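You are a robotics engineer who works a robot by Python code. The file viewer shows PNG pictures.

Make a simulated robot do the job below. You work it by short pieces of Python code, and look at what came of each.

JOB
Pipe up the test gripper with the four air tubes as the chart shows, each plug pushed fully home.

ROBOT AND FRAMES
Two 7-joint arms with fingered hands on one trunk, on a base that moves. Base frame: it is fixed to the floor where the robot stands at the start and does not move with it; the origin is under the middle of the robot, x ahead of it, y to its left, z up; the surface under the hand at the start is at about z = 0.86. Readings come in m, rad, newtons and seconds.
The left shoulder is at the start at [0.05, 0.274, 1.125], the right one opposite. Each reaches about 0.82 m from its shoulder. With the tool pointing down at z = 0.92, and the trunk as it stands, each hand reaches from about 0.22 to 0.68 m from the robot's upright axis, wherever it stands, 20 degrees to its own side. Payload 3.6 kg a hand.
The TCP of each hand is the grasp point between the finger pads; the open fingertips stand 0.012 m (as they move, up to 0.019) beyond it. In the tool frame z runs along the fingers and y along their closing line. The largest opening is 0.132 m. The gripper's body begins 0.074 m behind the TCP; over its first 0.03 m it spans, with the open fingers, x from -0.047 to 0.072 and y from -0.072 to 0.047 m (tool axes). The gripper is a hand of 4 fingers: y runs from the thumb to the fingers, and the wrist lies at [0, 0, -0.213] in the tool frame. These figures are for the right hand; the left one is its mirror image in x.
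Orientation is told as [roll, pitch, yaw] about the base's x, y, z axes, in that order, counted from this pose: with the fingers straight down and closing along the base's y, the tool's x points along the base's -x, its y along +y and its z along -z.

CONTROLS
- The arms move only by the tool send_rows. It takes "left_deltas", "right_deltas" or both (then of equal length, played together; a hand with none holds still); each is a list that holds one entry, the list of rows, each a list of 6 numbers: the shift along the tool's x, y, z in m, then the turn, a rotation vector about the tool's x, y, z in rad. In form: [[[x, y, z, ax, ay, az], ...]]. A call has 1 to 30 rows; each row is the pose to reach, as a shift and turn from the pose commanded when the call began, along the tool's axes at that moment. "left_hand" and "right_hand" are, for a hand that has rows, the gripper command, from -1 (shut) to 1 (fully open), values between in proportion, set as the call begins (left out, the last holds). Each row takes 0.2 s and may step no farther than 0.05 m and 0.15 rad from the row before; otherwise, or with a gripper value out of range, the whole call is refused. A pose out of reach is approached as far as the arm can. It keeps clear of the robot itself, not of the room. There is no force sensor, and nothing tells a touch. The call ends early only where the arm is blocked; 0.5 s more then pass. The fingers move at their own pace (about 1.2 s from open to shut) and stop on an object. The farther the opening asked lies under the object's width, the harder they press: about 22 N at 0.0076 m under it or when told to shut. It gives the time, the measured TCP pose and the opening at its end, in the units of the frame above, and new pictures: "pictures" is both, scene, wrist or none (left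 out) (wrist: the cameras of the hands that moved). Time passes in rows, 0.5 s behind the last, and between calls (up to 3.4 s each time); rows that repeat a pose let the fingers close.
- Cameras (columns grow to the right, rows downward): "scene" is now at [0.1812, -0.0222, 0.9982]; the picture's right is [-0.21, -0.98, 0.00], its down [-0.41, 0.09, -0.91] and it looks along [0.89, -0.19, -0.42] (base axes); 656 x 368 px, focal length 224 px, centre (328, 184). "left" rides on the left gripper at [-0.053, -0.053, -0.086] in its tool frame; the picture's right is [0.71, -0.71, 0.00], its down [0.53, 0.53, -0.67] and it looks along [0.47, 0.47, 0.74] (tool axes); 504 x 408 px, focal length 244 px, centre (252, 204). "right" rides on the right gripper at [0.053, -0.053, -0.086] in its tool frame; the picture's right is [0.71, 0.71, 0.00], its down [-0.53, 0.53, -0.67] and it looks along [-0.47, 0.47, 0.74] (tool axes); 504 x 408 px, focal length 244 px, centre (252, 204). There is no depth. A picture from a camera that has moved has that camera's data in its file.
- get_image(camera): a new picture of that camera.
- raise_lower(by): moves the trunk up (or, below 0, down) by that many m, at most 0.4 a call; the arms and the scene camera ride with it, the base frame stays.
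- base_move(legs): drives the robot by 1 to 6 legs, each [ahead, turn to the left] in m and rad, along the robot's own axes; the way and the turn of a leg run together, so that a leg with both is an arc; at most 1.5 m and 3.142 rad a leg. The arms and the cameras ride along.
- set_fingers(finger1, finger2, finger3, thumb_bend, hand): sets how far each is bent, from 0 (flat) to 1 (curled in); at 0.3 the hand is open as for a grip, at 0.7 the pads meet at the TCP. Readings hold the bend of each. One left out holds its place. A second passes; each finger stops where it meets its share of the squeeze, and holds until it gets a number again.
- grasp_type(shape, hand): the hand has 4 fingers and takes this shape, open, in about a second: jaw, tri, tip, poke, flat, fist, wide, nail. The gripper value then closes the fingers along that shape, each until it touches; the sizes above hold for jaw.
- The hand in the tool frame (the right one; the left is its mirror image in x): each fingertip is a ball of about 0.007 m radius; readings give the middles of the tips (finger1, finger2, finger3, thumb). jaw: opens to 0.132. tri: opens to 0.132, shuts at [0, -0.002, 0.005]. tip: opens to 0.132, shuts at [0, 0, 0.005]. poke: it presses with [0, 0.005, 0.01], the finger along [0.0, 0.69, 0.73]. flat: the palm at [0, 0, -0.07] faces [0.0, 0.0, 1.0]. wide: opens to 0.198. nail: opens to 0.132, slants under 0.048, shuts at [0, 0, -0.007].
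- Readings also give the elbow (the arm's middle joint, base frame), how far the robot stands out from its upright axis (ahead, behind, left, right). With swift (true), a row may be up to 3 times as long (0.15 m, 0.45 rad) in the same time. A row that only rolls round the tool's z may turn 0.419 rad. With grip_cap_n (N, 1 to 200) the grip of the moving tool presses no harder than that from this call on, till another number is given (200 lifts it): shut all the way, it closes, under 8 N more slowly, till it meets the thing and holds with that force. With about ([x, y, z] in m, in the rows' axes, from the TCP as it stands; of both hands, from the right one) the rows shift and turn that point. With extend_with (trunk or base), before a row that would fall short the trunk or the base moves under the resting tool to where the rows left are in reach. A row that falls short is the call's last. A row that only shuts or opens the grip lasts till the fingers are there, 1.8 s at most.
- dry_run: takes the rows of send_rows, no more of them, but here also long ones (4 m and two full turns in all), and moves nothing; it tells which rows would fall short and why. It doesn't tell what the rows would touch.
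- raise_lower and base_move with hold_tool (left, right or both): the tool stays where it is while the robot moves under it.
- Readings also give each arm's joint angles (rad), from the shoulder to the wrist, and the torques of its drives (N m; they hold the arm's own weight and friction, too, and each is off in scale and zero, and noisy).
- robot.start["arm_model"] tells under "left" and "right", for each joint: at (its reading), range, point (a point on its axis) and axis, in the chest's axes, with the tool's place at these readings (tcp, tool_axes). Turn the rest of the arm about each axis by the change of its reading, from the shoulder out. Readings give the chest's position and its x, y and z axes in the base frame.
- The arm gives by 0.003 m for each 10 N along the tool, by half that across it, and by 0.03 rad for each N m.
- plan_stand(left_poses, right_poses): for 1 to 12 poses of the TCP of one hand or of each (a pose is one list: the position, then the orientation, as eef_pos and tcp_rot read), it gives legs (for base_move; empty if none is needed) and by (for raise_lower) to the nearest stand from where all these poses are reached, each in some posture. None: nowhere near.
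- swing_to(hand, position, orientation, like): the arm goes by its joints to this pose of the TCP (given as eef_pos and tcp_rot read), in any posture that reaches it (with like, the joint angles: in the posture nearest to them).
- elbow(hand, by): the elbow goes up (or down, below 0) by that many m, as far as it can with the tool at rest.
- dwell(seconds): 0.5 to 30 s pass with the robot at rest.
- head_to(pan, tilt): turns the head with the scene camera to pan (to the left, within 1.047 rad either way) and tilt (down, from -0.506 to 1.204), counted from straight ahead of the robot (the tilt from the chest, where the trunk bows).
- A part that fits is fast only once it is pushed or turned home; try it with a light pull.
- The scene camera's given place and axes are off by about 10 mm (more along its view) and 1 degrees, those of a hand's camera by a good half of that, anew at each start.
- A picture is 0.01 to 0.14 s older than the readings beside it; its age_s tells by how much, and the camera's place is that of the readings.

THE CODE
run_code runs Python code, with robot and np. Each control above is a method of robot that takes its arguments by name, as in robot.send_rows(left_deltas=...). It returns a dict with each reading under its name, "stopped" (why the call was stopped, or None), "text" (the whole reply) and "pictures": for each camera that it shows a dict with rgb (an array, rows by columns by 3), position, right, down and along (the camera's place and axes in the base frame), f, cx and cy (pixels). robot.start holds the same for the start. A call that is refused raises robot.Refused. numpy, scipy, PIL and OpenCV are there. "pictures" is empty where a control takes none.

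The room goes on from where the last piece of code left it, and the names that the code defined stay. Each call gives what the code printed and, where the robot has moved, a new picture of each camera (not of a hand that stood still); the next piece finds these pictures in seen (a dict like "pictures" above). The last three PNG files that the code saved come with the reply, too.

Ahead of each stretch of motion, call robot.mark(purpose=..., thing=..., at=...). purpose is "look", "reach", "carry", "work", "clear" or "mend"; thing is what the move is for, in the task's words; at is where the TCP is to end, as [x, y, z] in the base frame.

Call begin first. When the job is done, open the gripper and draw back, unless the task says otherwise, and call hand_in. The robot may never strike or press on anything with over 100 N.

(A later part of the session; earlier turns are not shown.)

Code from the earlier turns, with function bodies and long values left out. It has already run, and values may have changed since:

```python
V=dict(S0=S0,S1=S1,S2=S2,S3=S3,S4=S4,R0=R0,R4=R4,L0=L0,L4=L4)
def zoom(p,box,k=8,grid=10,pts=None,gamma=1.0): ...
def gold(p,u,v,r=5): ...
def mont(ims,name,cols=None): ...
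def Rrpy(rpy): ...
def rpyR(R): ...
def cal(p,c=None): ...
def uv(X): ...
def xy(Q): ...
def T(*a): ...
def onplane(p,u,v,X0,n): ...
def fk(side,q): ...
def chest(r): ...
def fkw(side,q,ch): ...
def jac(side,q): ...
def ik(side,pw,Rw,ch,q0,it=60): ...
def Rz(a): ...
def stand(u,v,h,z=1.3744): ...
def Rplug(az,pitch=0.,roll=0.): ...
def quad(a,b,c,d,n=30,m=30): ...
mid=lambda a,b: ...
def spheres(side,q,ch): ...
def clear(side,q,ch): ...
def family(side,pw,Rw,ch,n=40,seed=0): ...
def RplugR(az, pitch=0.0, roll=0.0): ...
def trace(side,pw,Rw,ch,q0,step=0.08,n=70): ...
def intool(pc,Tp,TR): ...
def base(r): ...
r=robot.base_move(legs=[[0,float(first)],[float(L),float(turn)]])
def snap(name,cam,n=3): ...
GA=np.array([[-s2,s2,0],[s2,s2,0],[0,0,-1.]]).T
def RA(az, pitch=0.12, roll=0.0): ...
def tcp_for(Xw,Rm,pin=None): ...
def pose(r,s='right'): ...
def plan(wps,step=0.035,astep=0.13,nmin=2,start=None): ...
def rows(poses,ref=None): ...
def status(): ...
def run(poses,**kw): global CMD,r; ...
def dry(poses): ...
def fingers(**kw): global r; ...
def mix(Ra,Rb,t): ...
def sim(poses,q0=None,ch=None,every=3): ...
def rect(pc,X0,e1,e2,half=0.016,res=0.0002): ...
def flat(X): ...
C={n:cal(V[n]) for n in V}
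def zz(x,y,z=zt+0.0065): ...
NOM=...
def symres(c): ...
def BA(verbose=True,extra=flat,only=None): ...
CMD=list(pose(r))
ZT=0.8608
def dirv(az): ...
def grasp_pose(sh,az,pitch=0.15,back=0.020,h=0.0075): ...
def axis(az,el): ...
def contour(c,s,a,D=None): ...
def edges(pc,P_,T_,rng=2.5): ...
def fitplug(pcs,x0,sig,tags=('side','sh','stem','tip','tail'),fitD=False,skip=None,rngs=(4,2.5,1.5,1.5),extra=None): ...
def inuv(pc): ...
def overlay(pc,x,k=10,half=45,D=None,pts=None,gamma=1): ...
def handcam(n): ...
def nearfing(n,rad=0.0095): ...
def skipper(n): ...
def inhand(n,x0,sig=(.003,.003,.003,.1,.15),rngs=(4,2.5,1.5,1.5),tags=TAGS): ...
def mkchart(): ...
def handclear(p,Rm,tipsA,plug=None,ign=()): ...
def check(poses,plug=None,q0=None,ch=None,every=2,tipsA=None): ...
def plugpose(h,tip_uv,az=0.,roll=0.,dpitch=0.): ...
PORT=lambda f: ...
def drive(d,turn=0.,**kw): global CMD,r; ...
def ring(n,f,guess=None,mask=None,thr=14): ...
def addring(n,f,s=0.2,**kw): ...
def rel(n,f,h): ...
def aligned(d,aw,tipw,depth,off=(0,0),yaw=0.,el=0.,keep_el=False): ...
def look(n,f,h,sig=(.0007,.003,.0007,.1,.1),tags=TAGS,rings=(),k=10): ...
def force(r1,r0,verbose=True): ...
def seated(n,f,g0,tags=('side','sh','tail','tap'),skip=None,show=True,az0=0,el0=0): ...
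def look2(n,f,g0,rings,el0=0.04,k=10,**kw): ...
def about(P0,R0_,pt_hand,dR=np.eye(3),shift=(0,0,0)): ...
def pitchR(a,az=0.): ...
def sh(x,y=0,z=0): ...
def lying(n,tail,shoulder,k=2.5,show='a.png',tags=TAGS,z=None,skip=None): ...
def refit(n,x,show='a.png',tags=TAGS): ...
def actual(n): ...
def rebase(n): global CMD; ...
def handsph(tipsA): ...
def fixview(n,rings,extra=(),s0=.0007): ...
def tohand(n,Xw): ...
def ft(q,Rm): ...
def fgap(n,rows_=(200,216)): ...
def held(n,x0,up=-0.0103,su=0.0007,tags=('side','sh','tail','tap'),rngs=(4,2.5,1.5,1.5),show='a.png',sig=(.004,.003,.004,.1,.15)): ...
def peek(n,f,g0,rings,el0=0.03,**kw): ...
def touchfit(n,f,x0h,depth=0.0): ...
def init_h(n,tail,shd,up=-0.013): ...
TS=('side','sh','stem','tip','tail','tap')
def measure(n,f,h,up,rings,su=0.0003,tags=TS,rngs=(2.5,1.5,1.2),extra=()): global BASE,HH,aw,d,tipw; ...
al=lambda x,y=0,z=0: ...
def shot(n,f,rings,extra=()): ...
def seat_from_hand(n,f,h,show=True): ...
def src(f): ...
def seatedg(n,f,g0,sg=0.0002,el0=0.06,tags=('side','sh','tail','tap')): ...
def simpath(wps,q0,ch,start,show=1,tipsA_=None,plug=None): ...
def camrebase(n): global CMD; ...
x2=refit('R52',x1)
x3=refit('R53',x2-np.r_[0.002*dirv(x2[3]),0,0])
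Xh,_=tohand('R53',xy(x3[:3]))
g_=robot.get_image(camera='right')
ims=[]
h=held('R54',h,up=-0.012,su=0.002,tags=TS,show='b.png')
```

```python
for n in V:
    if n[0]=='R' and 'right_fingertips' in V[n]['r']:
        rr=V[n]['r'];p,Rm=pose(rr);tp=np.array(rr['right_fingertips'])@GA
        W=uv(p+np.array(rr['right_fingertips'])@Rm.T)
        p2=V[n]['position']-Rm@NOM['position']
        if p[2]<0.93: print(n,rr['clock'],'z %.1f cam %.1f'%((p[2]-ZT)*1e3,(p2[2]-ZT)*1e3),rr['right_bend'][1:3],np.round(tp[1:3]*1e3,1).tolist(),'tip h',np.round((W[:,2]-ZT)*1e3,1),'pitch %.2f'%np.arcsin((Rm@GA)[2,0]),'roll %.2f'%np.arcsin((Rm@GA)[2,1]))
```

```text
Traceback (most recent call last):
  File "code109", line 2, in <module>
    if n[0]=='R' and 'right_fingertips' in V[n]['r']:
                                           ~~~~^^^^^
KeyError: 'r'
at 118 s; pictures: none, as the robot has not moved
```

```python
for n in V:
    if n[0]=='R' and 'r' in V[n] and 'right_fingertips' in V[n]['r']:
        rr=V[n]['r'];p,Rm=pose(rr);tp=np.array(rr['right_fingertips'])@GA
        W=uv(p+np.array(rr['right_fingertips'])@Rm.T)
        p2=V[n]['position']-Rm@NOM['position']
        if p[2]<0.99: print(n,rr['clock'],'z %.1f cam %.1f'%((p[2]-ZT)*1e3,(p2[2]-ZT)*1e3),rr['right_bend'][1:3],np.round(tp[1:3]*1e3,1).tolist(),'tip h',np.round((W[:,2]-ZT)*1e3,1),'pitch %.2f'%np.arcsin((Rm@GA)[2,0]),'roll %.2f'%np.arcsin((Rm@GA)[2,1]))
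names=['R8','R9','R10','R11','R12','R25','R26','R27','R28','R34','R35','R36','R37','R38']
mont([zoom(V[n],(195,160,305,270),3,gamma=.7) for n in names],'a.png',5)
```

```text
R7 29.5 z 122.4 cam 122.6 [0.56, 0.56] [[21.1, 21.3, -5.5], [21.4, -21.2, -5.3]] tip h [122.7 119.5 119.8 124.4] pitch 0.12 roll -0.00
R8 30.8 z 39.4 cam 39.2 [0.56, 0.56] [[21.1, 21.3, -5.5], [21.4, -21.2, -5.3]] tip h [38.  37.  37.3 39.7] pitch 0.15 roll -0.00
R9 31.8 z 11.1 cam 11.6 [0.56, 0.56] [[21.1, 21.3, -5.5], [21.4, -21.2, -5.3]] tip h [ 9.8  8.8  9.  11.3] pitch 0.15 roll 0.00
R10 33.0 z 14.2 cam 14.9 [0.64, 0.62] [[10.6, 10.6, -8.6], [12.4, -12.6, -9.0]] tip h [12.3  7.2  7.2 13.2] pitch 0.15 roll -0.01
R11 34.5 z 56.0 cam 55.3 [0.64, 0.61] [[8.7, 8.4, -9.4], [10.9, -11.3, -11.2]] tip h [54.7 48.  46.5 55. ] pitch 0.15 roll -0.00
R12 36.5 z 55.5 cam 54.5 [0.64, 0.61] [[8.7, 8.4, -9.4], [10.9, -11.3, -11.2]] tip h [54.1 47.5 46.  55.3] pitch 0.15 roll -0.00
R13 41.3 z 54.4 cam 54.2 [0.64, 0.62] [[8.7, 8.4, -9.4], [10.9, -11.3, -11.2]] tip h [58.1 45.7 44.  58.6] pitch 0.08 roll 0.00
R14 42.6 z 54.2 cam 53.2 [0.64, 0.62] [[8.7, 8.4, -9.4], [10.9, -11.3, -11.2]] tip h [58.2 45.4 43.8 59.3] pitch 0.07 roll -0.00
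R15 43.6 z 53.7 cam 54.6 [0.65, 0.61] [[8.8, 8.6, -8.2], [10.9, -11.3, -11.2]] tip h [58.  46.1 43.2 59.6] pitch 0.07 roll -0.00
R16 44.7 z 55.7 cam 57.4 [0.65, 0.62] [[8.5, 8.8, -8.6], [10.3, -10.5, -11.0]] tip h [60.1 47.6 45.4 61.9] pitch 0.06 roll -0.00
R17 45.3 z 54.9 cam 55.6 [0.65, 0.62] [[8.5, 8.8, -8.6], [10.3, -10.5, -11.0]] tip h [58.8 46.9 44.7 60.5] pitch 0.07 roll -0.00
R18 47.5 z 55.4 cam 54.9 [0.63, 0.59] [[13.3, 11.9, -5.5], [17.1, -16.4, -9.0]] tip h [53.8 52.1 49.1 53.2] pitch 0.16 roll 0.01
R19 49.6 z 49.3 cam 48.9 [0.68, 0.68] [[6.6, 6.4, -7.6], [6.4, -6.6, -6.9]] tip h [51.  42.5 43.1 50.8] pitch 0.11 roll 0.00
R20 51.1 z 49.4 cam 49.1 [0.69, 0.69] [[5.8, 5.2, -5.6], [5.5, -5.5, -5.5]] tip h [52.  44.4 44.4 54.6] pitch 0.09 roll 0.00
R21 52.4 z 49.5 cam 49.1 [0.69, 0.69] [[5.8, 5.2, -5.6], [5.5, -5.5, -5.5]] tip h [52.8 44.5 44.5 54.7] pitch 0.09 roll 0.01
R22 52.9 z 49.4 cam 49.2 [0.69, 0.69] [[5.2, 5.6, -4.3], [5.5, -5.5, -5.5]] tip h [52.8 45.6 44.4 54.4] pitch 0.09 roll 0.01
R23 54.2 z 48.6 cam 48.3 [0.68, 0.67] [[5.8, 5.9, -7.5], [6.9, -7.4, -7.3]] tip h [50.1 41.8 42.1 52.4] pitch 0.11 roll 0.01
R24 60.9 z 124.1 cam 124.8 [0.57, 0.57] [[20.6, 20.4, -4.9], [19.3, -19.7, -5.5]] tip h [125.7 121.3 120.6 126. ] pitch 0.10 roll -0.00
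R25 63.2 z 37.3 cam 39.6 [0.57, 0.57] [[20.6, 20.4, -4.9], [19.3, -19.7, -5.5]] tip h [46.1 32.5 31.8 45.7] pitch 0.00 roll 0.00
R26 65.6 z 15.9 cam 16.9 [0.63, 0.63] [[11.5, 11.3, -9.3], [11.5, -11.2, -9.1]] tip h [24.3  6.6  6.8 24.3] pitch 0.00 roll -0.00
R27 66.9 z 68.0 cam 68.7 [0.63, 0.63] [[10.5, 10.7, -8.6], [11.5, -11.2, -9.1]] tip h [77.  59.4 58.9 76.5] pitch -0.00 roll 0.00
R28 71.4 z 52.1 cam 52.2 [0.63, 0.63] [[10.5, 10.7, -8.6], [10.9, -10.3, -9.2]] tip h [22.2 39.9 49.9 89.4] pitch 0.06 roll -0.52
R29 73.1 z 50.0 cam 50.1 [0.68, 0.68] [[5.6, 6.2, -6.9], [6.4, -6.2, -7.0]] tip h [20.6 41.2 47.4 88. ] pitch 0.05 roll -0.52
R30 76.5 z 44.9 cam 44.9 [0.69, 0.68] [[4.9, 4.6, -6.9], [5.9, -5.9, -7.5]] tip h [44.2 38.7 38.3 44.7] pitch 0.13 roll -0.00
R31 79.7 z 32.5 cam 32.1 [0.57, 0.57] [[19.5, 19.9, -4.4], [19.3, -19.6, -6.3]] tip h [31.6 30.8 29.  31.9] pitch 0.14 roll -0.00
R32 81.8 z 13.5 cam 13.8 [0.6, 0.63] [[13.3, 13.4, -8.8], [10.6, -10.7, -9.2]] tip h [12.5  6.8  5.9 12. ] pitch 0.15 roll 0.00
R33 84.6 z 51.3 cam 51.6 [0.61, 0.63] [[12.0, 12.0, -9.2], [11.3, -10.9, -9.5]] tip h [32.  41.3 46.7 66.2] pitch 0.16 roll -0.26
R34 86.1 z 52.5 cam 52.0 [0.62, 0.63] [[11.9, 11.0, -10.0], [10.1, -10.1, -8.6]] tip h [35.6 41.5 48.  70. ] pitch 0.12 roll -0.26
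R35 87.3 z 54.6 cam 55.4 [0.63, 0.62] [[10.1, 10.5, -10.5], [12.0, -10.8, -10.0]] tip h [37.6 43.1 49.2 71.8] pitch 0.12 roll -0.26
R36 88.2 z 55.2 cam 54.9 [0.63, 0.62] [[10.1, 10.5, -10.5], [12.0, -12.2, -11.1]] tip h [38.  43.7 49.1 72.3] pitch 0.12 roll -0.26
R37 89.2 z 56.4 cam 56.1 [0.63, 0.62] [[10.1, 10.5, -10.5], [12.0, -12.2, -11.1]] tip h [37.9 45.2 50.6 71.9] pitch 0.15 roll -0.25
R38 90.1 z 54.8 cam 54.1 [0.63, 0.62] [[10.1, 10.5, -10.5], [12.0, -12.2, -11.1]] tip h [36.5 43.5 48.9 70.5] pitch 0.14 roll -0.25
R39 91.2 z 55.5 cam 55.6 [0.63, 0.62] [[9.1, 9.6, -9.7], [12.0, -11.8, -10.2]] tip h [37.4 45.1 50.4 71.1] pitch 0.14 roll -0.25
R40 91.9 z 54.5 cam 54.7 [0.64, 0.62] [[9.1, 9.6, -9.7], [12.0, -11.8, -10.2]] tip h [36.4 44.1 49.4 70.1] pitch 0.14 roll -0.25
R41 93.9 z 54.7 cam 54.8 [0.58, 0.59] [[19.0, 18.0, -8.4], [16.9, -17.2, -5.9]] tip h [36.3 44.8 55.8 70.4] pitch 0.14 roll -0.26
R42 93.9 z 54.7 cam 54.8 [0.58, 0.59] [[19.0, 18.0, -8.4], [16.9, -17.2, -5.9]] tip h [36.3 44.8 55.8 70.4] pitch 0.14 roll -0.26
R43 95.2 z 48.5 cam 49.1 [0.6, 0.6] [[16.8, 16.2, -4.5], [15.8, -16.4, -6.3]] tip h [38.6 44.3 46.7 56.3] pitch 0.14 roll -0.13
R44 97.2 z 48.6 cam 49.0 [0.67, 0.67] [[7.4, 6.6, -6.8], [7.4, -7.3, -7.2]] tip h [38.7 42.1 43.5 56.4] pitch 0.14 roll -0.13
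R45 99.1 z 51.6 cam 52.0 [0.68, 0.68] [[6.4, 6.0, -5.7], [4.9, -5.3, -5.0]] tip h [42.4 46.1 48.  59.8] pitch 0.13 roll -0.13
R46 100.4 z 51.5 cam 50.9 [0.69, 0.69] [[5.7, 5.2, -7.0], [4.9, -5.3, -5.0]] tip h [42.6 44.7 47.9 60. ] pitch 0.13 roll -0.13
R47 101.4 z 51.6 cam 52.0 [0.69, 0.69] [[5.7, 5.2, -7.0], [4.9, -5.3, -5.0]] tip h [43.1 44.8 48.  60.2] pitch 0.13 roll -0.13
R48 102.5 z 52.0 cam 50.4 [0.67, 0.67] [[7.8, 6.6, -6.7], [7.1, -7.0, -6.1]] tip h [42.1 45.6 47.9 60. ] pitch 0.14 roll -0.13
R51 113.9 z 34.5 cam 35.9 [0.57, 0.57] [[19.4, 19.9, -4.3], [20.0, -20.3, -4.7]] tip h [33.5 32.9 32.7 33.8] pitch 0.14 roll -0.00
R52 114.9 z 10.3 cam 9.6 [0.57, 0.57] [[19.4, 19.9, -4.3], [20.0, -20.3, -4.7]] tip h [9.3 8.7 8.5 9.7] pitch 0.14 roll -0.00
R53 116.1 z 14.1 cam 14.8 [0.59, 0.66] [[15.9, 15.1, -10.2], [8.8, -8.6, -6.8]] tip h [13.4  6.4  8.6 12.4] pitch 0.15 roll 0.01
R54 116.1 z 14.1 cam 15.8 [0.59, 0.66] [[15.9, 15.1, -10.2], [8.8, -8.6, -6.8]] tip h [13.4  6.4  8.6 12.4] pitch 0.15 roll 0.01
at 118 s; pictures: a.png
```

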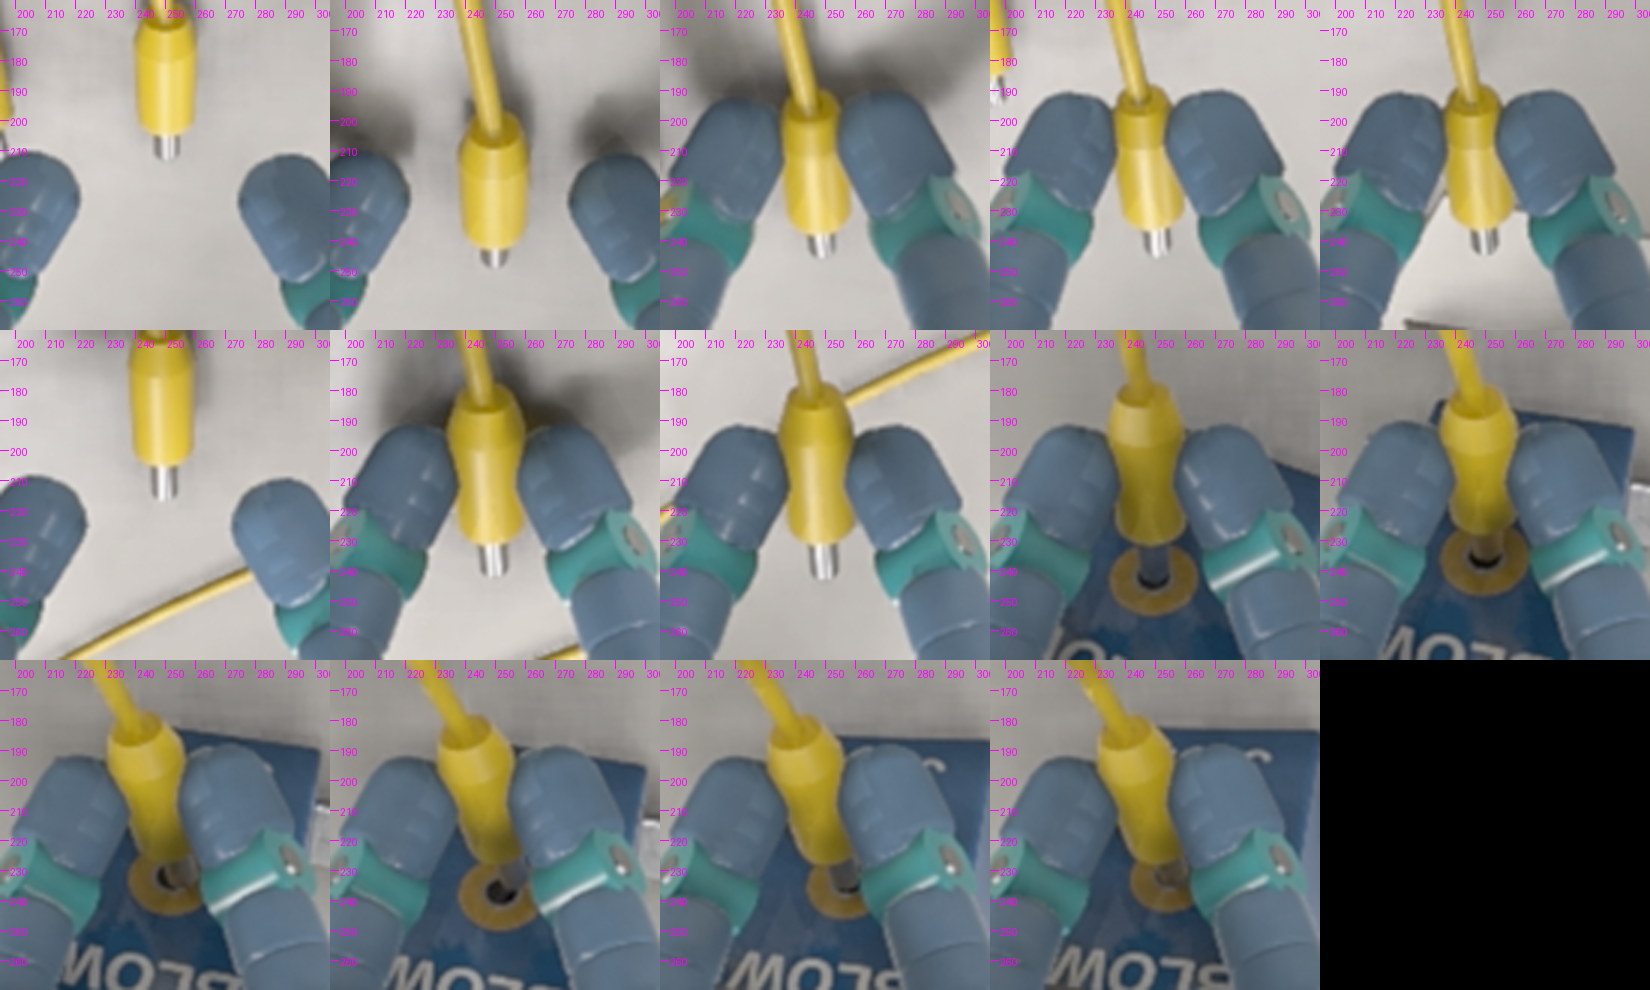

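```python
B0=[CMD[0].copy(),CMD[1].copy()]
robot.mark(purpose='carry',thing='blue tube plug to VALVES B',at=xy([0.70,0.48,0.918]).tolist())
run([sh(0,0,0.004),sh(0,0,0.009),sh(0,0,0.018)])
print(np.round(np.array(r['right_fingertips'])@GA*1e3,1).tolist())
snap('R55','right',5);C['R55']=cal(V['R55'])
zoom(V['R55'],(195,160,315,270),8,gamma=.5).save('a.png')
```

```text
t 118.7 stopped None tcp [0.7677 0.8509 0.8896] err mm [1.6 0.8 0.5] rot [0.0004 0.0012 0.0028]
  q [ 0.424  1.398 -1.337  1.119  2.019 -0.815  2.737] elbow [0.6966 0.7018 1.3166] chest z 1.3797 chart/wall clr [ 0.109 18.     0.039]
  tau [6.97, 14.45, 3.49, -1.34, -0.05, 0.03, 0.06] bend [0.07, 0.63, 0.63, 0.24]
[[-68.0, 67.4, 8.7], [10.3, 10.6, -9.6], [10.3, -11.5, -8.7], [-67.5, -67.4, 8.7]]
at 120 s; pictures: scene, right, a.png
```

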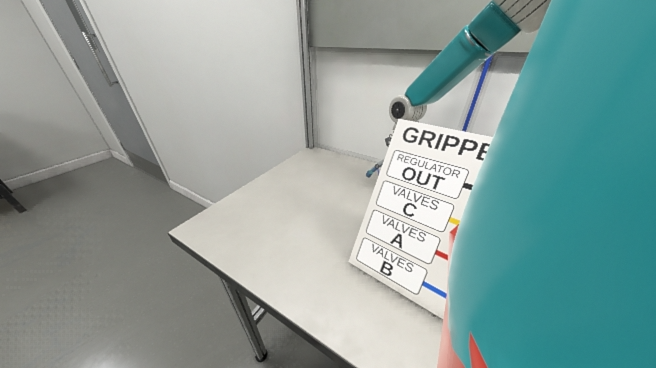

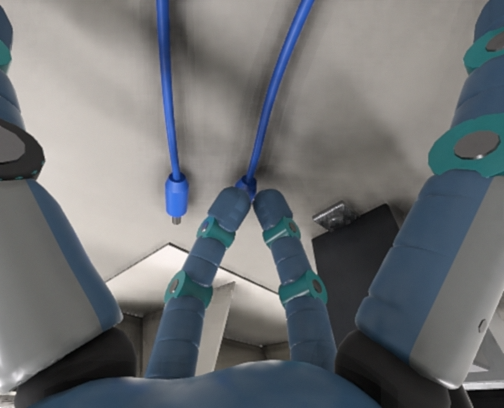

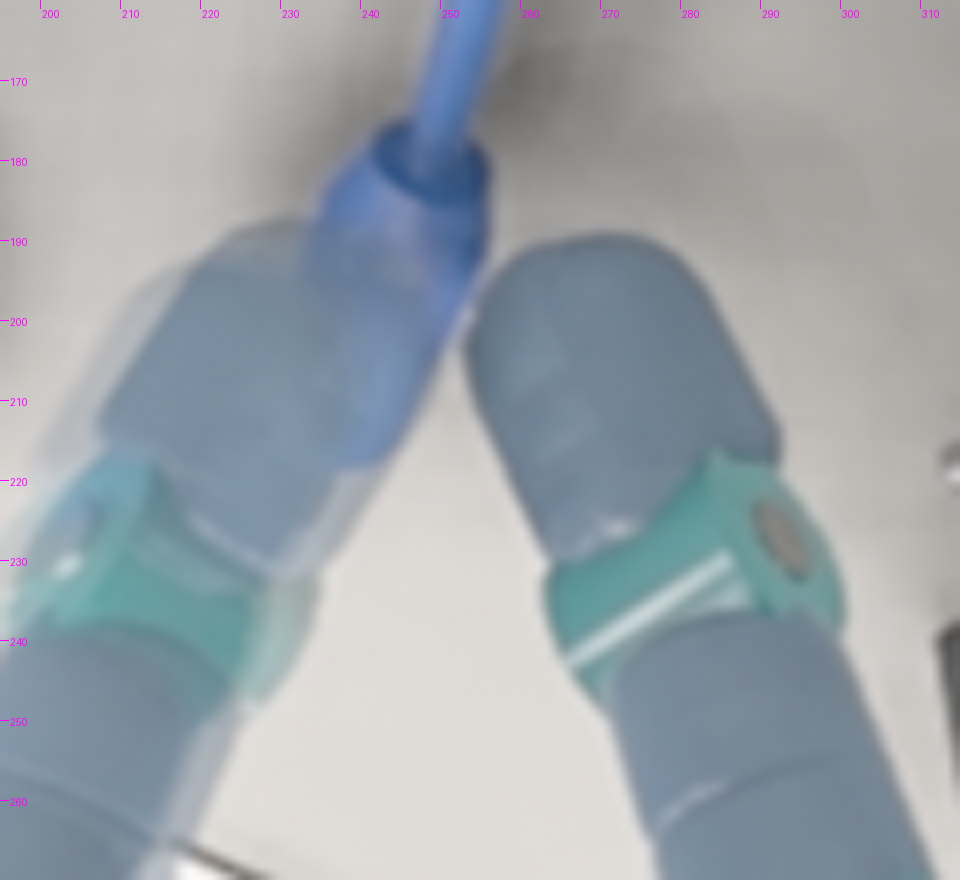

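```python
robot.mark(purpose='mend',thing='blue tube plug',at=(CMD[0]-[0,0,0.017]).tolist())
fingers(finger2=0.58,finger3=0.58)
snap('R56','right',5);C['R56']=cal(V['R56'])
zoom(V['R56'],(195,150,315,260),8,gamma=.6).save('b.png');status()
```

```text
None [0.07, 0.55, 0.59, 0.24] tips(n,l,up) mm [[-68.0, 67.4, 8.7], [21.2, 21.5, -8.4], [18.5, -18.1, -5.0], [-67.5, -67.4, 8.7]]
t 120.8 stopped None tcp [0.7676 0.8508 0.8896] err mm [1.5 0.7 0.5] rot [0.0004 0.0012 0.0048]
  q [ 0.424  1.398 -1.337  1.121  2.018 -0.815  2.737] elbow [0.6966 0.7018 1.3166] chest z 1.3797 chart/wall clr [ 0.109 18.     0.04 ]
  tau [6.64, 14.01, 3.63, -1.41, 0.02, -0.08, 0.01] bend [0.07, 0.55, 0.59, 0.24]
at 121 s; pictures: scene, b.png
```

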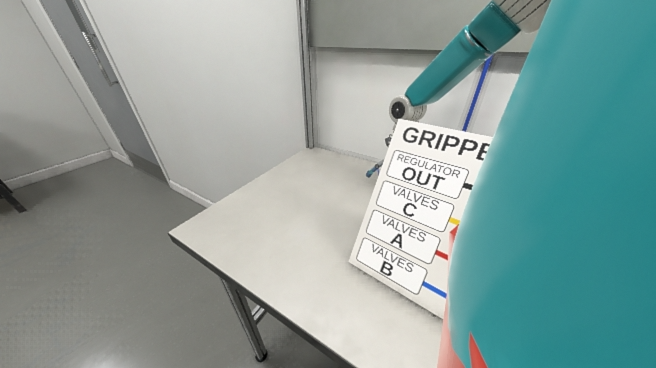

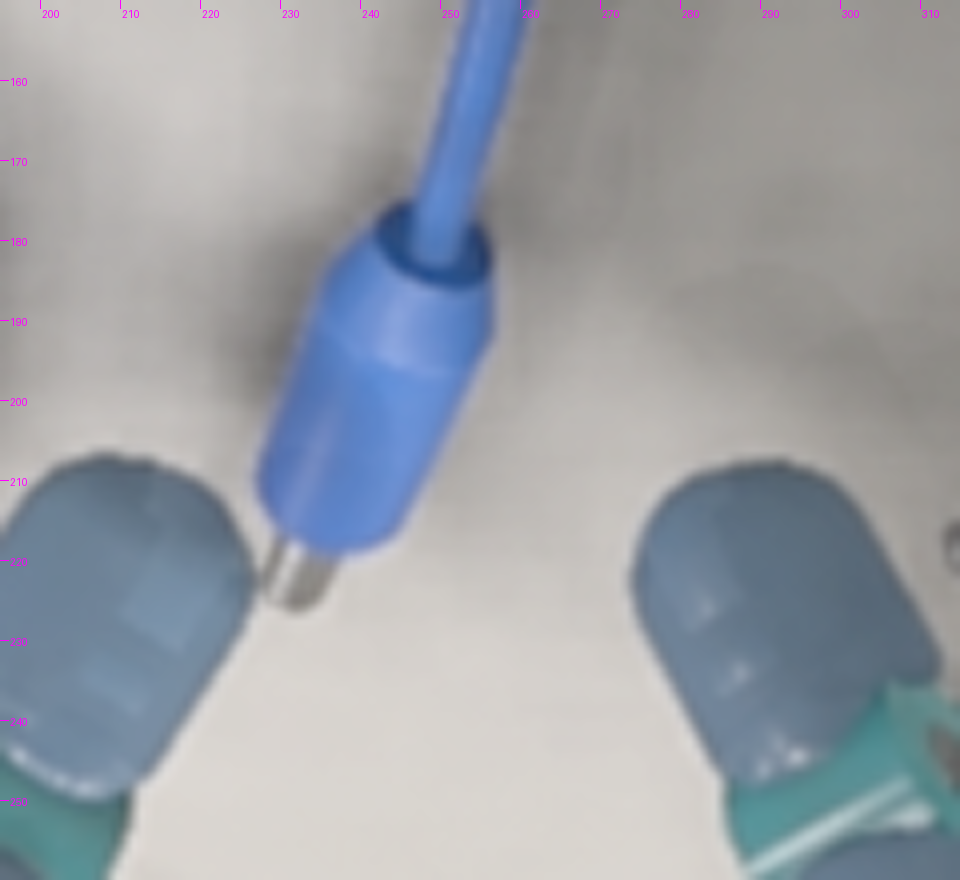

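```python
snap('R56','right',5);C['R56']=cal(V['R56'])
x1=lying('R56',(249,181),(235.5,213),k=1)
camrebase('R56')
p,Rm=pose(r);CMD[0][2]=(CMD[0][2]+p[2])/2
g=grasp_pose(x1[:2],x1[3],0.14,0.021,0.0084)
print(np.round(uv(g[0]-CMD[0])*1e3,1),(g[0][2]-ZT)*1e3)
ps=plan([(g[0]+[0,0,0.013],mix(CMD[1],g[1],0.8)),g],step=0.008,astep=0.1)
check(ps,every=1);dry(ps)
for n in ['R51','R52','R56']:
    p,Rm=pose(V[n]['r']);print(n,p[2]-ZT,(V[n]['position']-Rm@NOM['position'])[2]-ZT)
```

```text
plug shoulder [0.7376 0.8339 0.8669] az -154.9 el -0.2 rms 0.26 picked len 29.0
reading vs camera mm [0.2 0.3 1.4] cmd vs camera [-1.3 -0.4  0.9]
[  1.7  -1.9 -16.6] 11.502133712027018
0  [ 0.42  1.39 -1.34  1.1   2.04 -0.81  2.78] [0.69 0.7  1.32] arm 110(18) [(15.1, 'table', 'f1'), (27.4, 'regfl', 'f1')]
1  [ 0.41  1.39 -1.34  1.09  2.06 -0.8   2.85] [0.69 0.7  1.31] arm 111(18) [(13.6, 'table', 'f1'), (26.5, 'regfl', 'f1')]
2  [ 0.4   1.38 -1.34  1.08  2.09 -0.79  2.91] [0.69 0.7  1.31] arm 112(17) [(11.1, 'table', 'f1'), (25.9, 'regfl', 'f1')]
3  [ 0.4   1.36 -1.34  1.05  2.1  -0.79  2.93] [0.69 0.7  1.31] arm 109(17) [(3.4, 'table', 'f1'), (23.5, 'regfl', 'f1')]
4  [ 0.4   1.34 -1.34  1.03  2.11 -0.79  2.93] [0.69 0.7  1.3 ] arm 107(16) [(-1.3, 'table', 'f1'), (22.0, 'regfl', 'f1')]
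every row is in reach
right fingertips at the last pose, as now bent (base frame): [[0.956, 0.702, 0.872], [0.856, 0.718, 0.867], [0.847, 0.757, 0.87], [0.915, 0.83, 0.872]]
R51 0.034499999999999975 0.035850084691571915
R52 0.010299999999999976 0.009588873922949048
R56 0.028799999999999937 0.027411375421241058
at 121 s; pictures: scene, a.png
```

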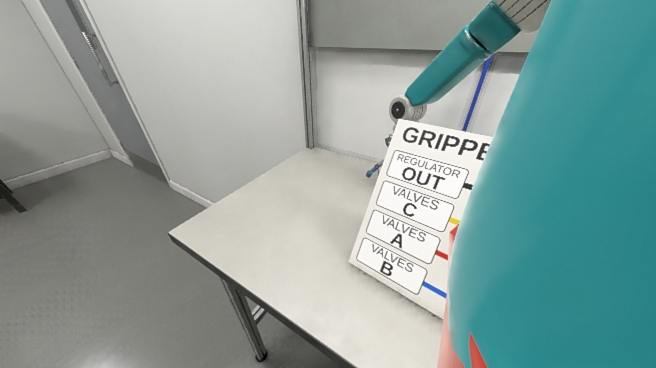

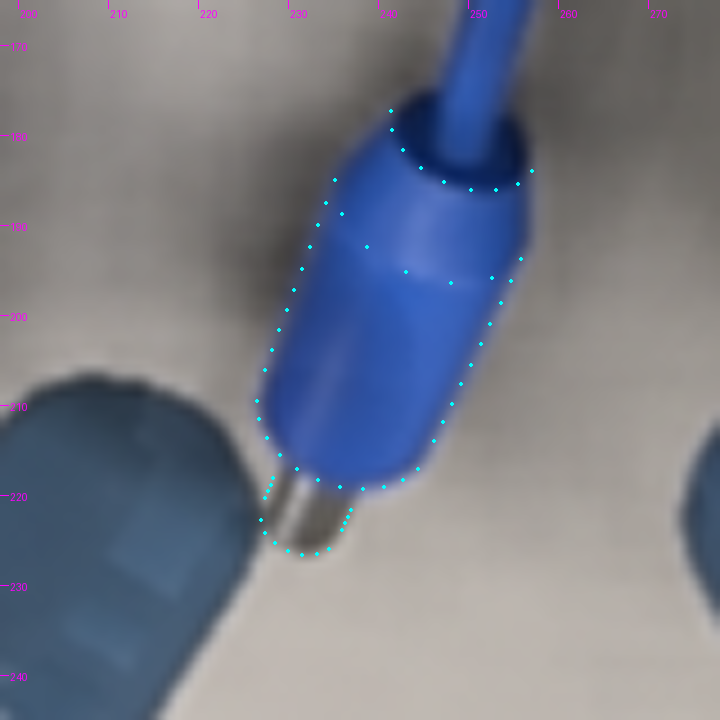

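```python
run(ps)
snap('R57','right',5);C['R57']=cal(V['R57'])
x2=refit('R57',x1)
Xh,_=tohand('R57',xy(x2[:3]));print('shoulder in hand',np.round(Xh*1e3,1),np.round(np.array(r['right_fingertips'])@GA*1e3,1).tolist())
p,Rm=pose(r);print('z',p[2]-ZT,(V['R57']['position']-Rm@NOM['position'])[2]-ZT, 'hand az',np.degrees(np.arctan2(*uv((Rm@GA)[:,0])[[1,0]])))
```

```text
t 122.1 stopped None tcp [0.7704 0.8505 0.8723] err mm [ 1.2  1.9 -0. ] rot [-0.0034  0.0014 -0.0037]
  q [ 0.393  1.349 -1.323  1.033  2.1   -0.798  2.941] elbow [0.6885 0.7033 1.3004] chest z 1.3797 chart/wall clr [ 0.108 16.     0.021]
  tau [6.35, 14.37, 3.62, -1.68, 0.02, 0.05, 0.11] bend [0.07, 0.57, 0.57, 0.24]
plug shoulder [0.737  0.8332 0.8669] az -155.1 el -0.2 rms 0.15 moved mm [-0.6 -0.7  0. ]
shoulder in hand [ 34.9   0.9 -10.6] [[-68.0, 67.4, 8.7], [19.9, 19.4, -4.9], [19.8, -19.7, -4.5], [-67.5, -67.4, 8.7]]
z 0.011499999999999955 0.011696447645251684 hand az -155.14880507131713
at 122 s; pictures: scene, right, a.png
```

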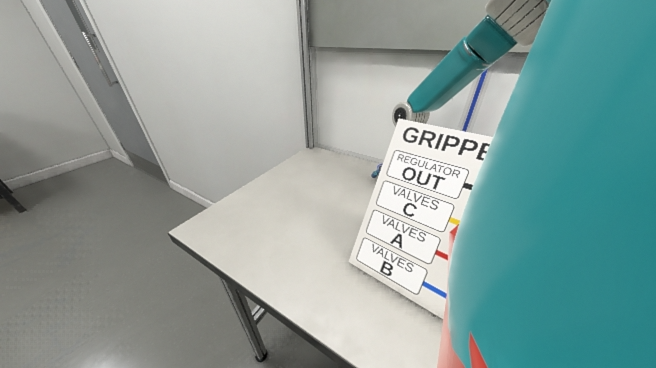

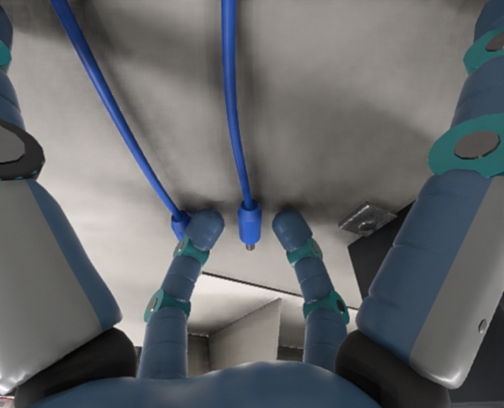

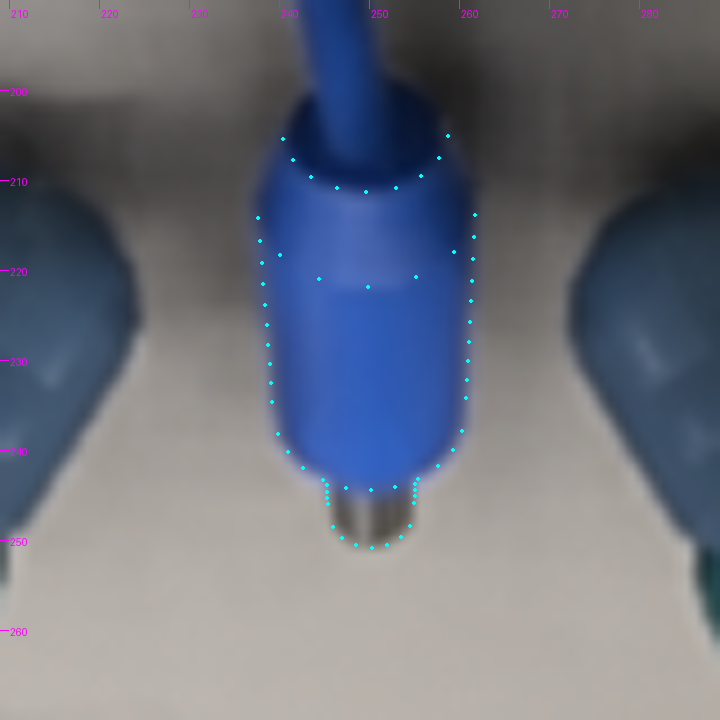

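```python
FREE=r
fingers(finger2=0.645,finger3=0.645);status();force(r,FREE)
snap('R58a','right',1);snap('R58b','right',4);snap('R58','right',3);C['R58']=cal(V['R58'])
mont([zoom(V[n],(200,165,300,265),6,gamma=.6) for n in('R58a','R58')],'b.png')
h=init_h('R58',(248,200),(249,238),up=-0.009);h=held('R58',h,up=-0.009,su=0.002,tags=TS)
```

```text
None [0.07, 0.63, 0.64, 0.24] tips(n,l,up) mm [[-68.0, 67.4, 8.7], [11.2, 12.0, -4.5], [12.3, -12.2, -5.0], [-67.5, -67.4, 8.7]]
t 123.0 stopped None tcp [0.7703 0.8505 0.8725] err mm [1.1 1.9 0.2] rot [-0.0034  0.0014 -0.0017]
  q [ 0.394  1.349 -1.325  1.035  2.1   -0.796  2.941] elbow [0.6901 0.7021 1.3014] chest z 1.3798 chart/wall clr [ 0.108 16.     0.022]
  tau [6.71, 14.52, 3.69, -1.91, 0.03, -0.07, 0.04] bend [0.07, 0.63, 0.64, 0.24]
force by the hand (u,v,z) N [-0.  -0.3  1.3] resid [ 0.25 -0.31  0.01 -0.17  0.   -0.   -0.06]
R58 shoulder mm [29.9  0.2 -9. ] yaw,el deg [0.2 0.4] tip [42.9  0.2 -8.9] sd [1.4 0.1 1.2 0.7 0.8] rms 0.41 tips [[11.2, 12.0, -4.5], [12.3, -12.2, -5.0]]
at 123 s; pictures: scene, b.png, a.png
```

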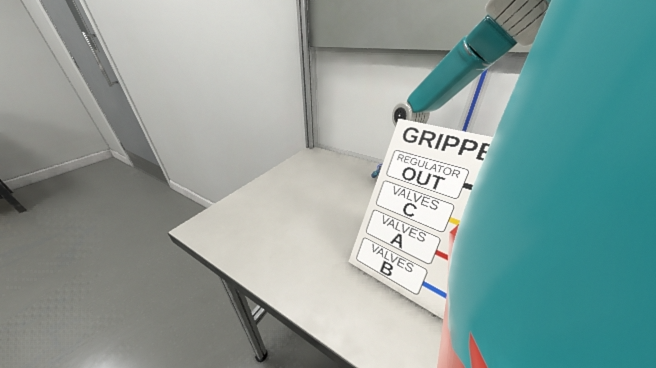

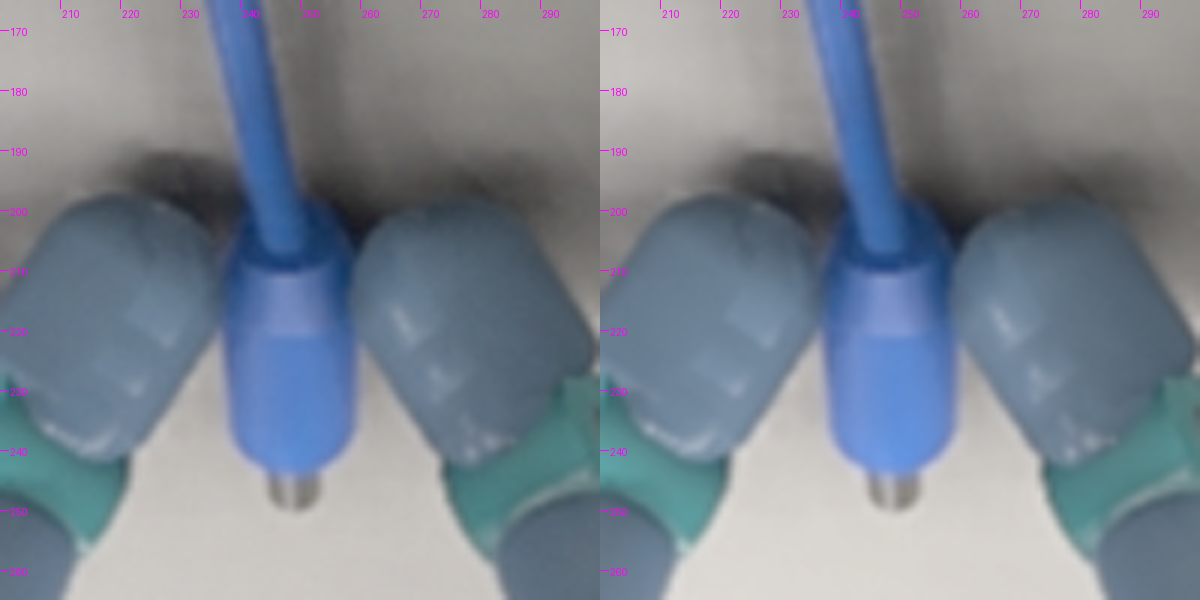

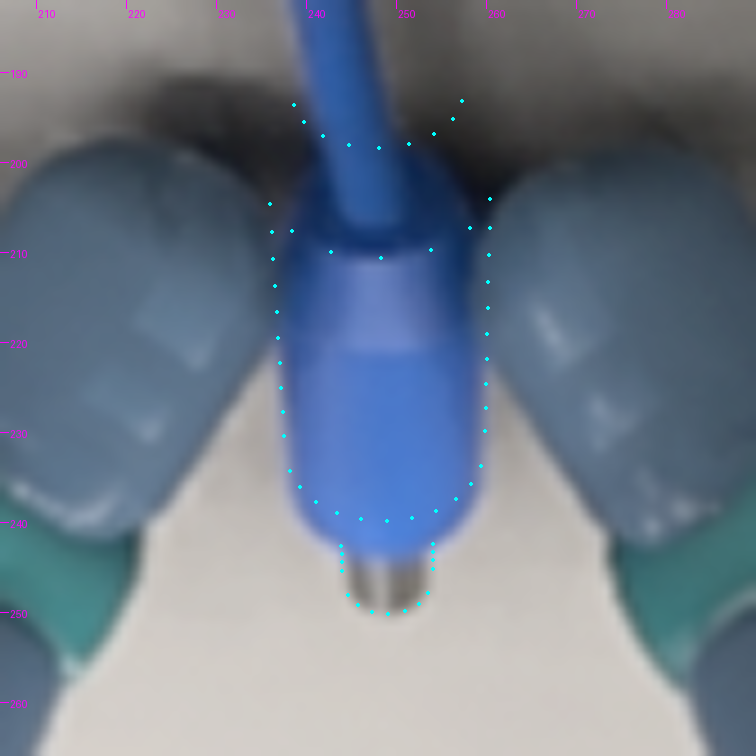

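```python
B0=[CMD[0].copy(),CMD[1].copy()]
run([sh(0,0,-0.0017)])
fingers(finger2=0.67,finger3=0.67);status();force(r,FREE)
snap('R59a','right',1);snap('R59b','right',4);snap('R59','right',3);C['R59']=cal(V['R59'])
mont([zoom(V[n],(200,165,300,265),6,gamma=.6) for n in('R59a','R59')],'b.png')
```

```text
t 123.7 stopped None tcp [0.7709 0.849  0.8718] err mm [1.7 0.3 1.2] rot [-0.0021  0.002  -0.0008]
  q [ 0.393  1.344 -1.323  1.028  2.1   -0.798  2.937] elbow [0.6903 0.7026 1.2998] chest z 1.3798 chart/wall clr [ 0.107 16.     0.022]
  tau [5.94, 13.81, 3.32, -1.3, -0.01, -0.01, 0.1] bend [0.07, 0.64, 0.64, 0.24]
None [0.07, 0.65, 0.65, 0.24] tips(n,l,up) mm [[-68.0, 67.4, 8.7], [9.5, 10.1, -7.1], [9.5, -10.5, -6.9], [-67.5, -67.4, 8.7]]
t 124.9 stopped None tcp [0.7702 0.8497 0.8731] err mm [1.  1.1 2.5] rot [-0.0034  0.0014 -0.0017]
  q [ 0.394  1.349 -1.323  1.031  2.101 -0.799  2.939] elbow [0.6903 0.7039 1.3009] chest z 1.3789 chart/wall clr [ 0.109 16.     0.021]
  tau [5.39, 12.27, 3.32, -2.2, -0.07, 0.32, 0.03] bend [0.07, 0.65, 0.65, 0.24]
force by the hand (u,v,z) N [ 0.2  0.2 -4.3] resid [-0.17 -0.72  0.22 -0.65  0.02 -0.01 -0.08]
at 125 s; pictures: scene, b.png
```

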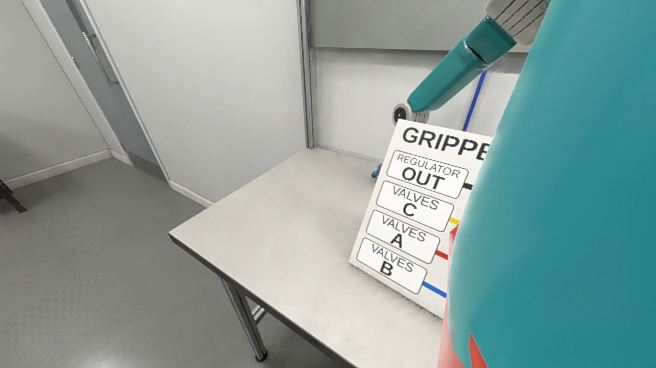

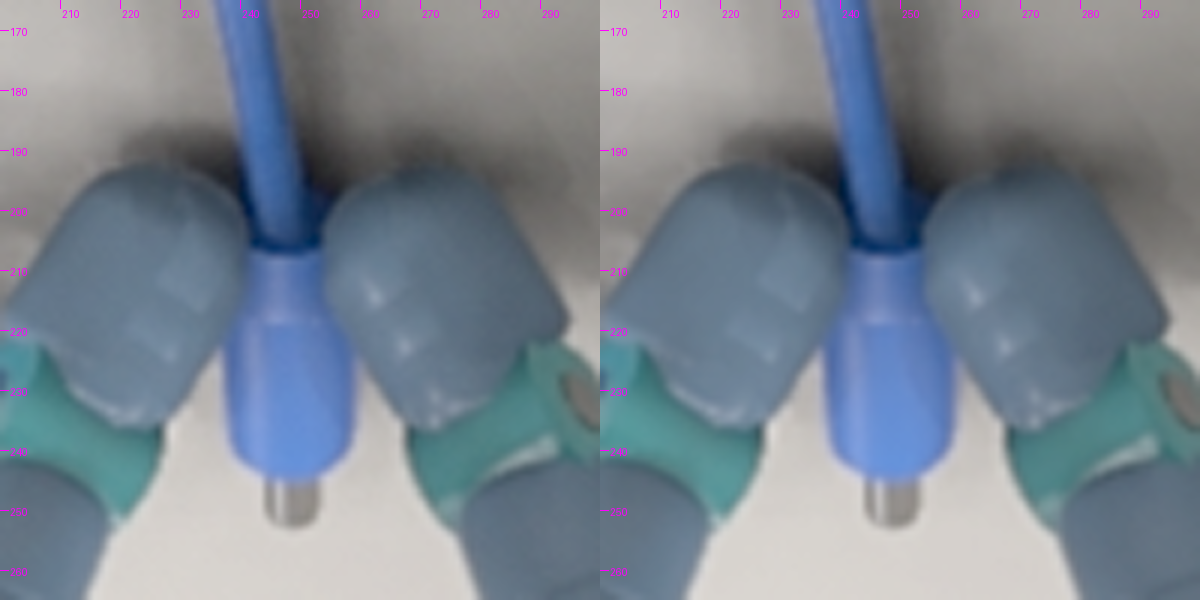

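```python
fingers(finger2=0.62,finger3=0.62)
dn=dirv(x2[3])
run([sh(0.004*dn[0],0.004*dn[1],-0.0008)])
snap('R60','right',4);C['R60']=cal(V['R60'])
x3=refit('R60',x2)
Xh,_=tohand('R60',xy(x3[:3]));print('shoulder in hand',np.round(Xh*1e3,1),np.round(np.array(r['right_fingertips'])@GA*1e3,1).tolist())
p,Rm=pose(r);print('z',p[2]-ZT,(V['R60']['position']-Rm@NOM['position'])[2]-ZT)
```

```text
None [0.07, 0.61, 0.64, 0.24] tips(n,l,up) mm [[-68.0, 67.4, 8.7], [14.8, 13.9, -8.7], [10.9, -11.5, -7.7], [-67.5, -67.4, 8.7]]
t 127.0 stopped None tcp [0.7653 0.8471 0.8716] err mm [-0.2  0.1  0.1] rot [-0.0024  0.0011 -0.0028]
  q [ 0.391  1.356 -1.328  1.059  2.093 -0.784  2.957] elbow [0.686  0.7011 1.3   ] chest z 1.3803 chart/wall clr [ 0.107 17.     0.026]
  tau [5.67, 13.31, 3.64, -0.85, 0.18, 0.01, 0.02] bend [0.07, 0.63, 0.6, 0.24]
plug shoulder [0.7377 0.8316 0.8671] az -147.2 el -5.9 rms 0.50 moved mm [ 0.7 -1.5  0.2]
shoulder in hand [30.   2.  -9.7] [[-68.0, 67.4, 8.7], [13.3, 13.4, -6.3], [15.8, -15.1, -6.4], [-67.5, -67.4, 8.7]]
z 0.010800000000000032 0.011634831534293566
at 127 s; pictures: scene, right, a.png
```

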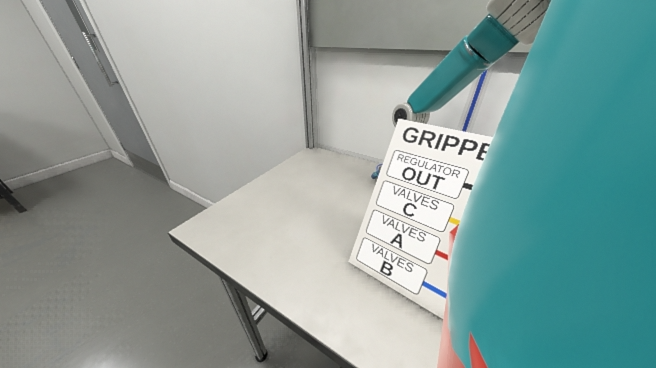

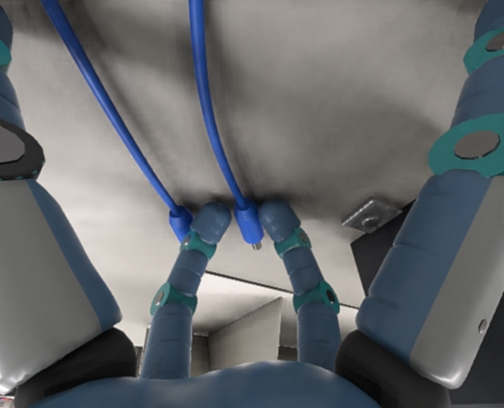

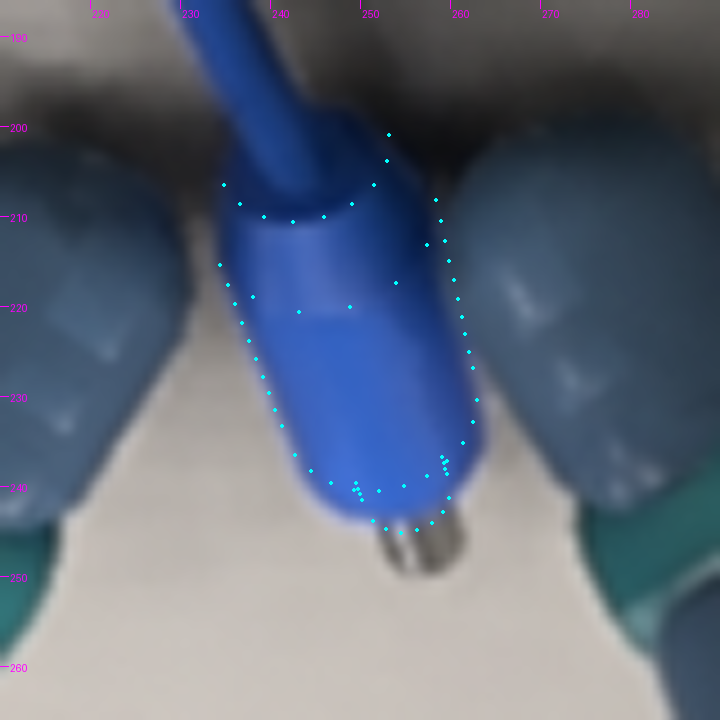

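```python
fingers(finger2=0.59,finger3=0.59)
snap('R61','right',4);snap('R61','right',4);C['R61']=cal(V['R61'])
x3=lying('R61',(242.5,204),(252,236),k=1)
Xh,_=tohand('R61',xy(x3[:3]));print('shoulder in hand',np.round(Xh*1e3,1))
p,Rm=pose(r);print('z',p[2]-ZT,(V['R61']['position']-Rm@NOM['position'])[2]-ZT)
```

```text
None [0.07, 0.59, 0.59, 0.24] tips(n,l,up) mm [[-68.0, 67.4, 8.7], [18.0, 18.2, -6.2], [17.2, -16.5, -7.0], [-67.5, -67.4, 8.7]]
plug shoulder [0.7349 0.8303 0.8668] az -145.1 el -0.1 rms 0.17 picked len 29.0
shoulder in hand [ 33.3   3.6 -10.2]
z 0.010399999999999965 0.011356696396414567
at 128 s; pictures: scene, a.png
```

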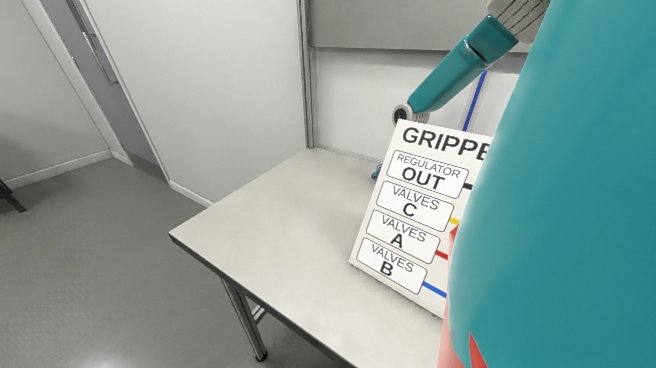

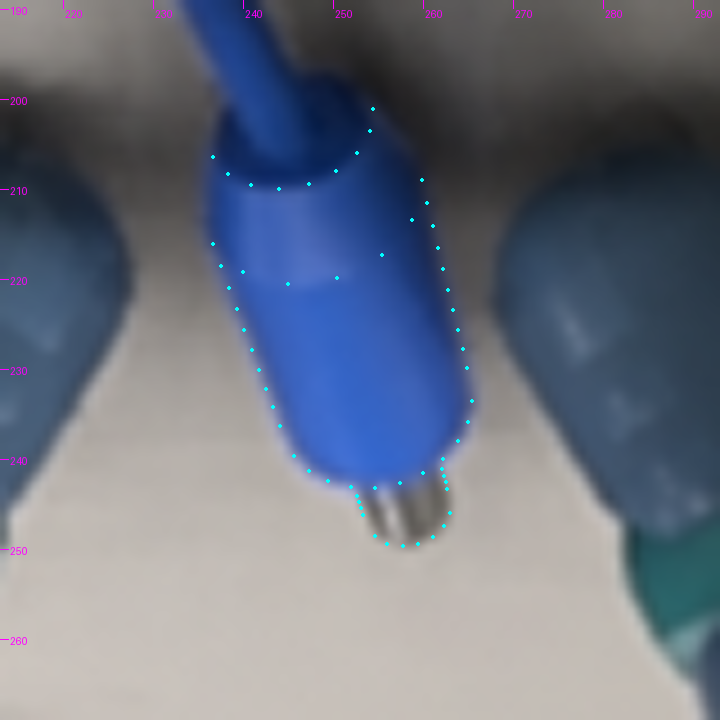

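```python
camrebase('R61')
g=grasp_pose(x3[:2],x3[3],0.14,0.0178,0.0079);g[0][2]=CMD[0][2]+0.0002
print(np.round(uv(g[0]-CMD[0])*1e3,1))
run(plan([g],step=0.004,astep=0.07))
FREE=r
fingers(finger2=0.67,finger3=0.67);status();force(r,FREE)
snap('R62a','right',1);snap('R62b','right',4);snap('R62','right',3);C['R62']=cal(V['R62'])
mont([zoom(V[n],(200,165,300,265),6,gamma=.6) for n in('R62a','R62')],'b.png')
```

```text
reading vs camera mm [ 1.   0.7 -1. ] cmd vs camera [ 0.8 -0.9 -0.7]
[-3.8  0.6  0.2]
t 129.3 stopped None tcp [0.7619 0.8475 0.8711] err mm [ 1.  -0.9 -1.3] rot [-0.0012 -0.0027  0.0019]
  q [ 0.398  1.356 -1.328  1.086  2.032 -0.789  2.847] elbow [0.6916 0.7026 1.3034] chest z 1.3803 chart/wall clr [ 0.102 17.     0.038]
  tau [7.0, 13.29, 3.83, -1.93, 0.06, -0.07, 0.0] bend [0.07, 0.59, 0.59, 0.24]
None [0.07, 0.68, 0.61, 0.24] tips(n,l,up) mm [[-68.0, 67.4, 8.7], [6.9, 6.9, -5.5], [13.6, -13.5, -9.0], [-67.5, -67.4, 8.7]]
t 130.5 stopped None tcp [0.7596 0.8489 0.8737] err mm [-1.3  0.6  1.3] rot [ 0.003   0.0037 -0.0014]
  q [ 0.4    1.361 -1.323  1.089  2.039 -0.794  2.843] elbow [0.6918 0.7017 1.3079] chest z 1.3783 chart/wall clr [ 0.102 17.     0.039]
  tau [4.65, 13.11, 3.12, -2.37, -0.32, 0.35, 0.04] bend [0.07, 0.68, 0.61, 0.24]
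force by the hand (u,v,z) N [ 1.7 -0.2 -5.2] resid [-1.09  0.58  0.16  0.09  0.01  0.01  0.08]
at 131 s; pictures: scene, right, b.png
```

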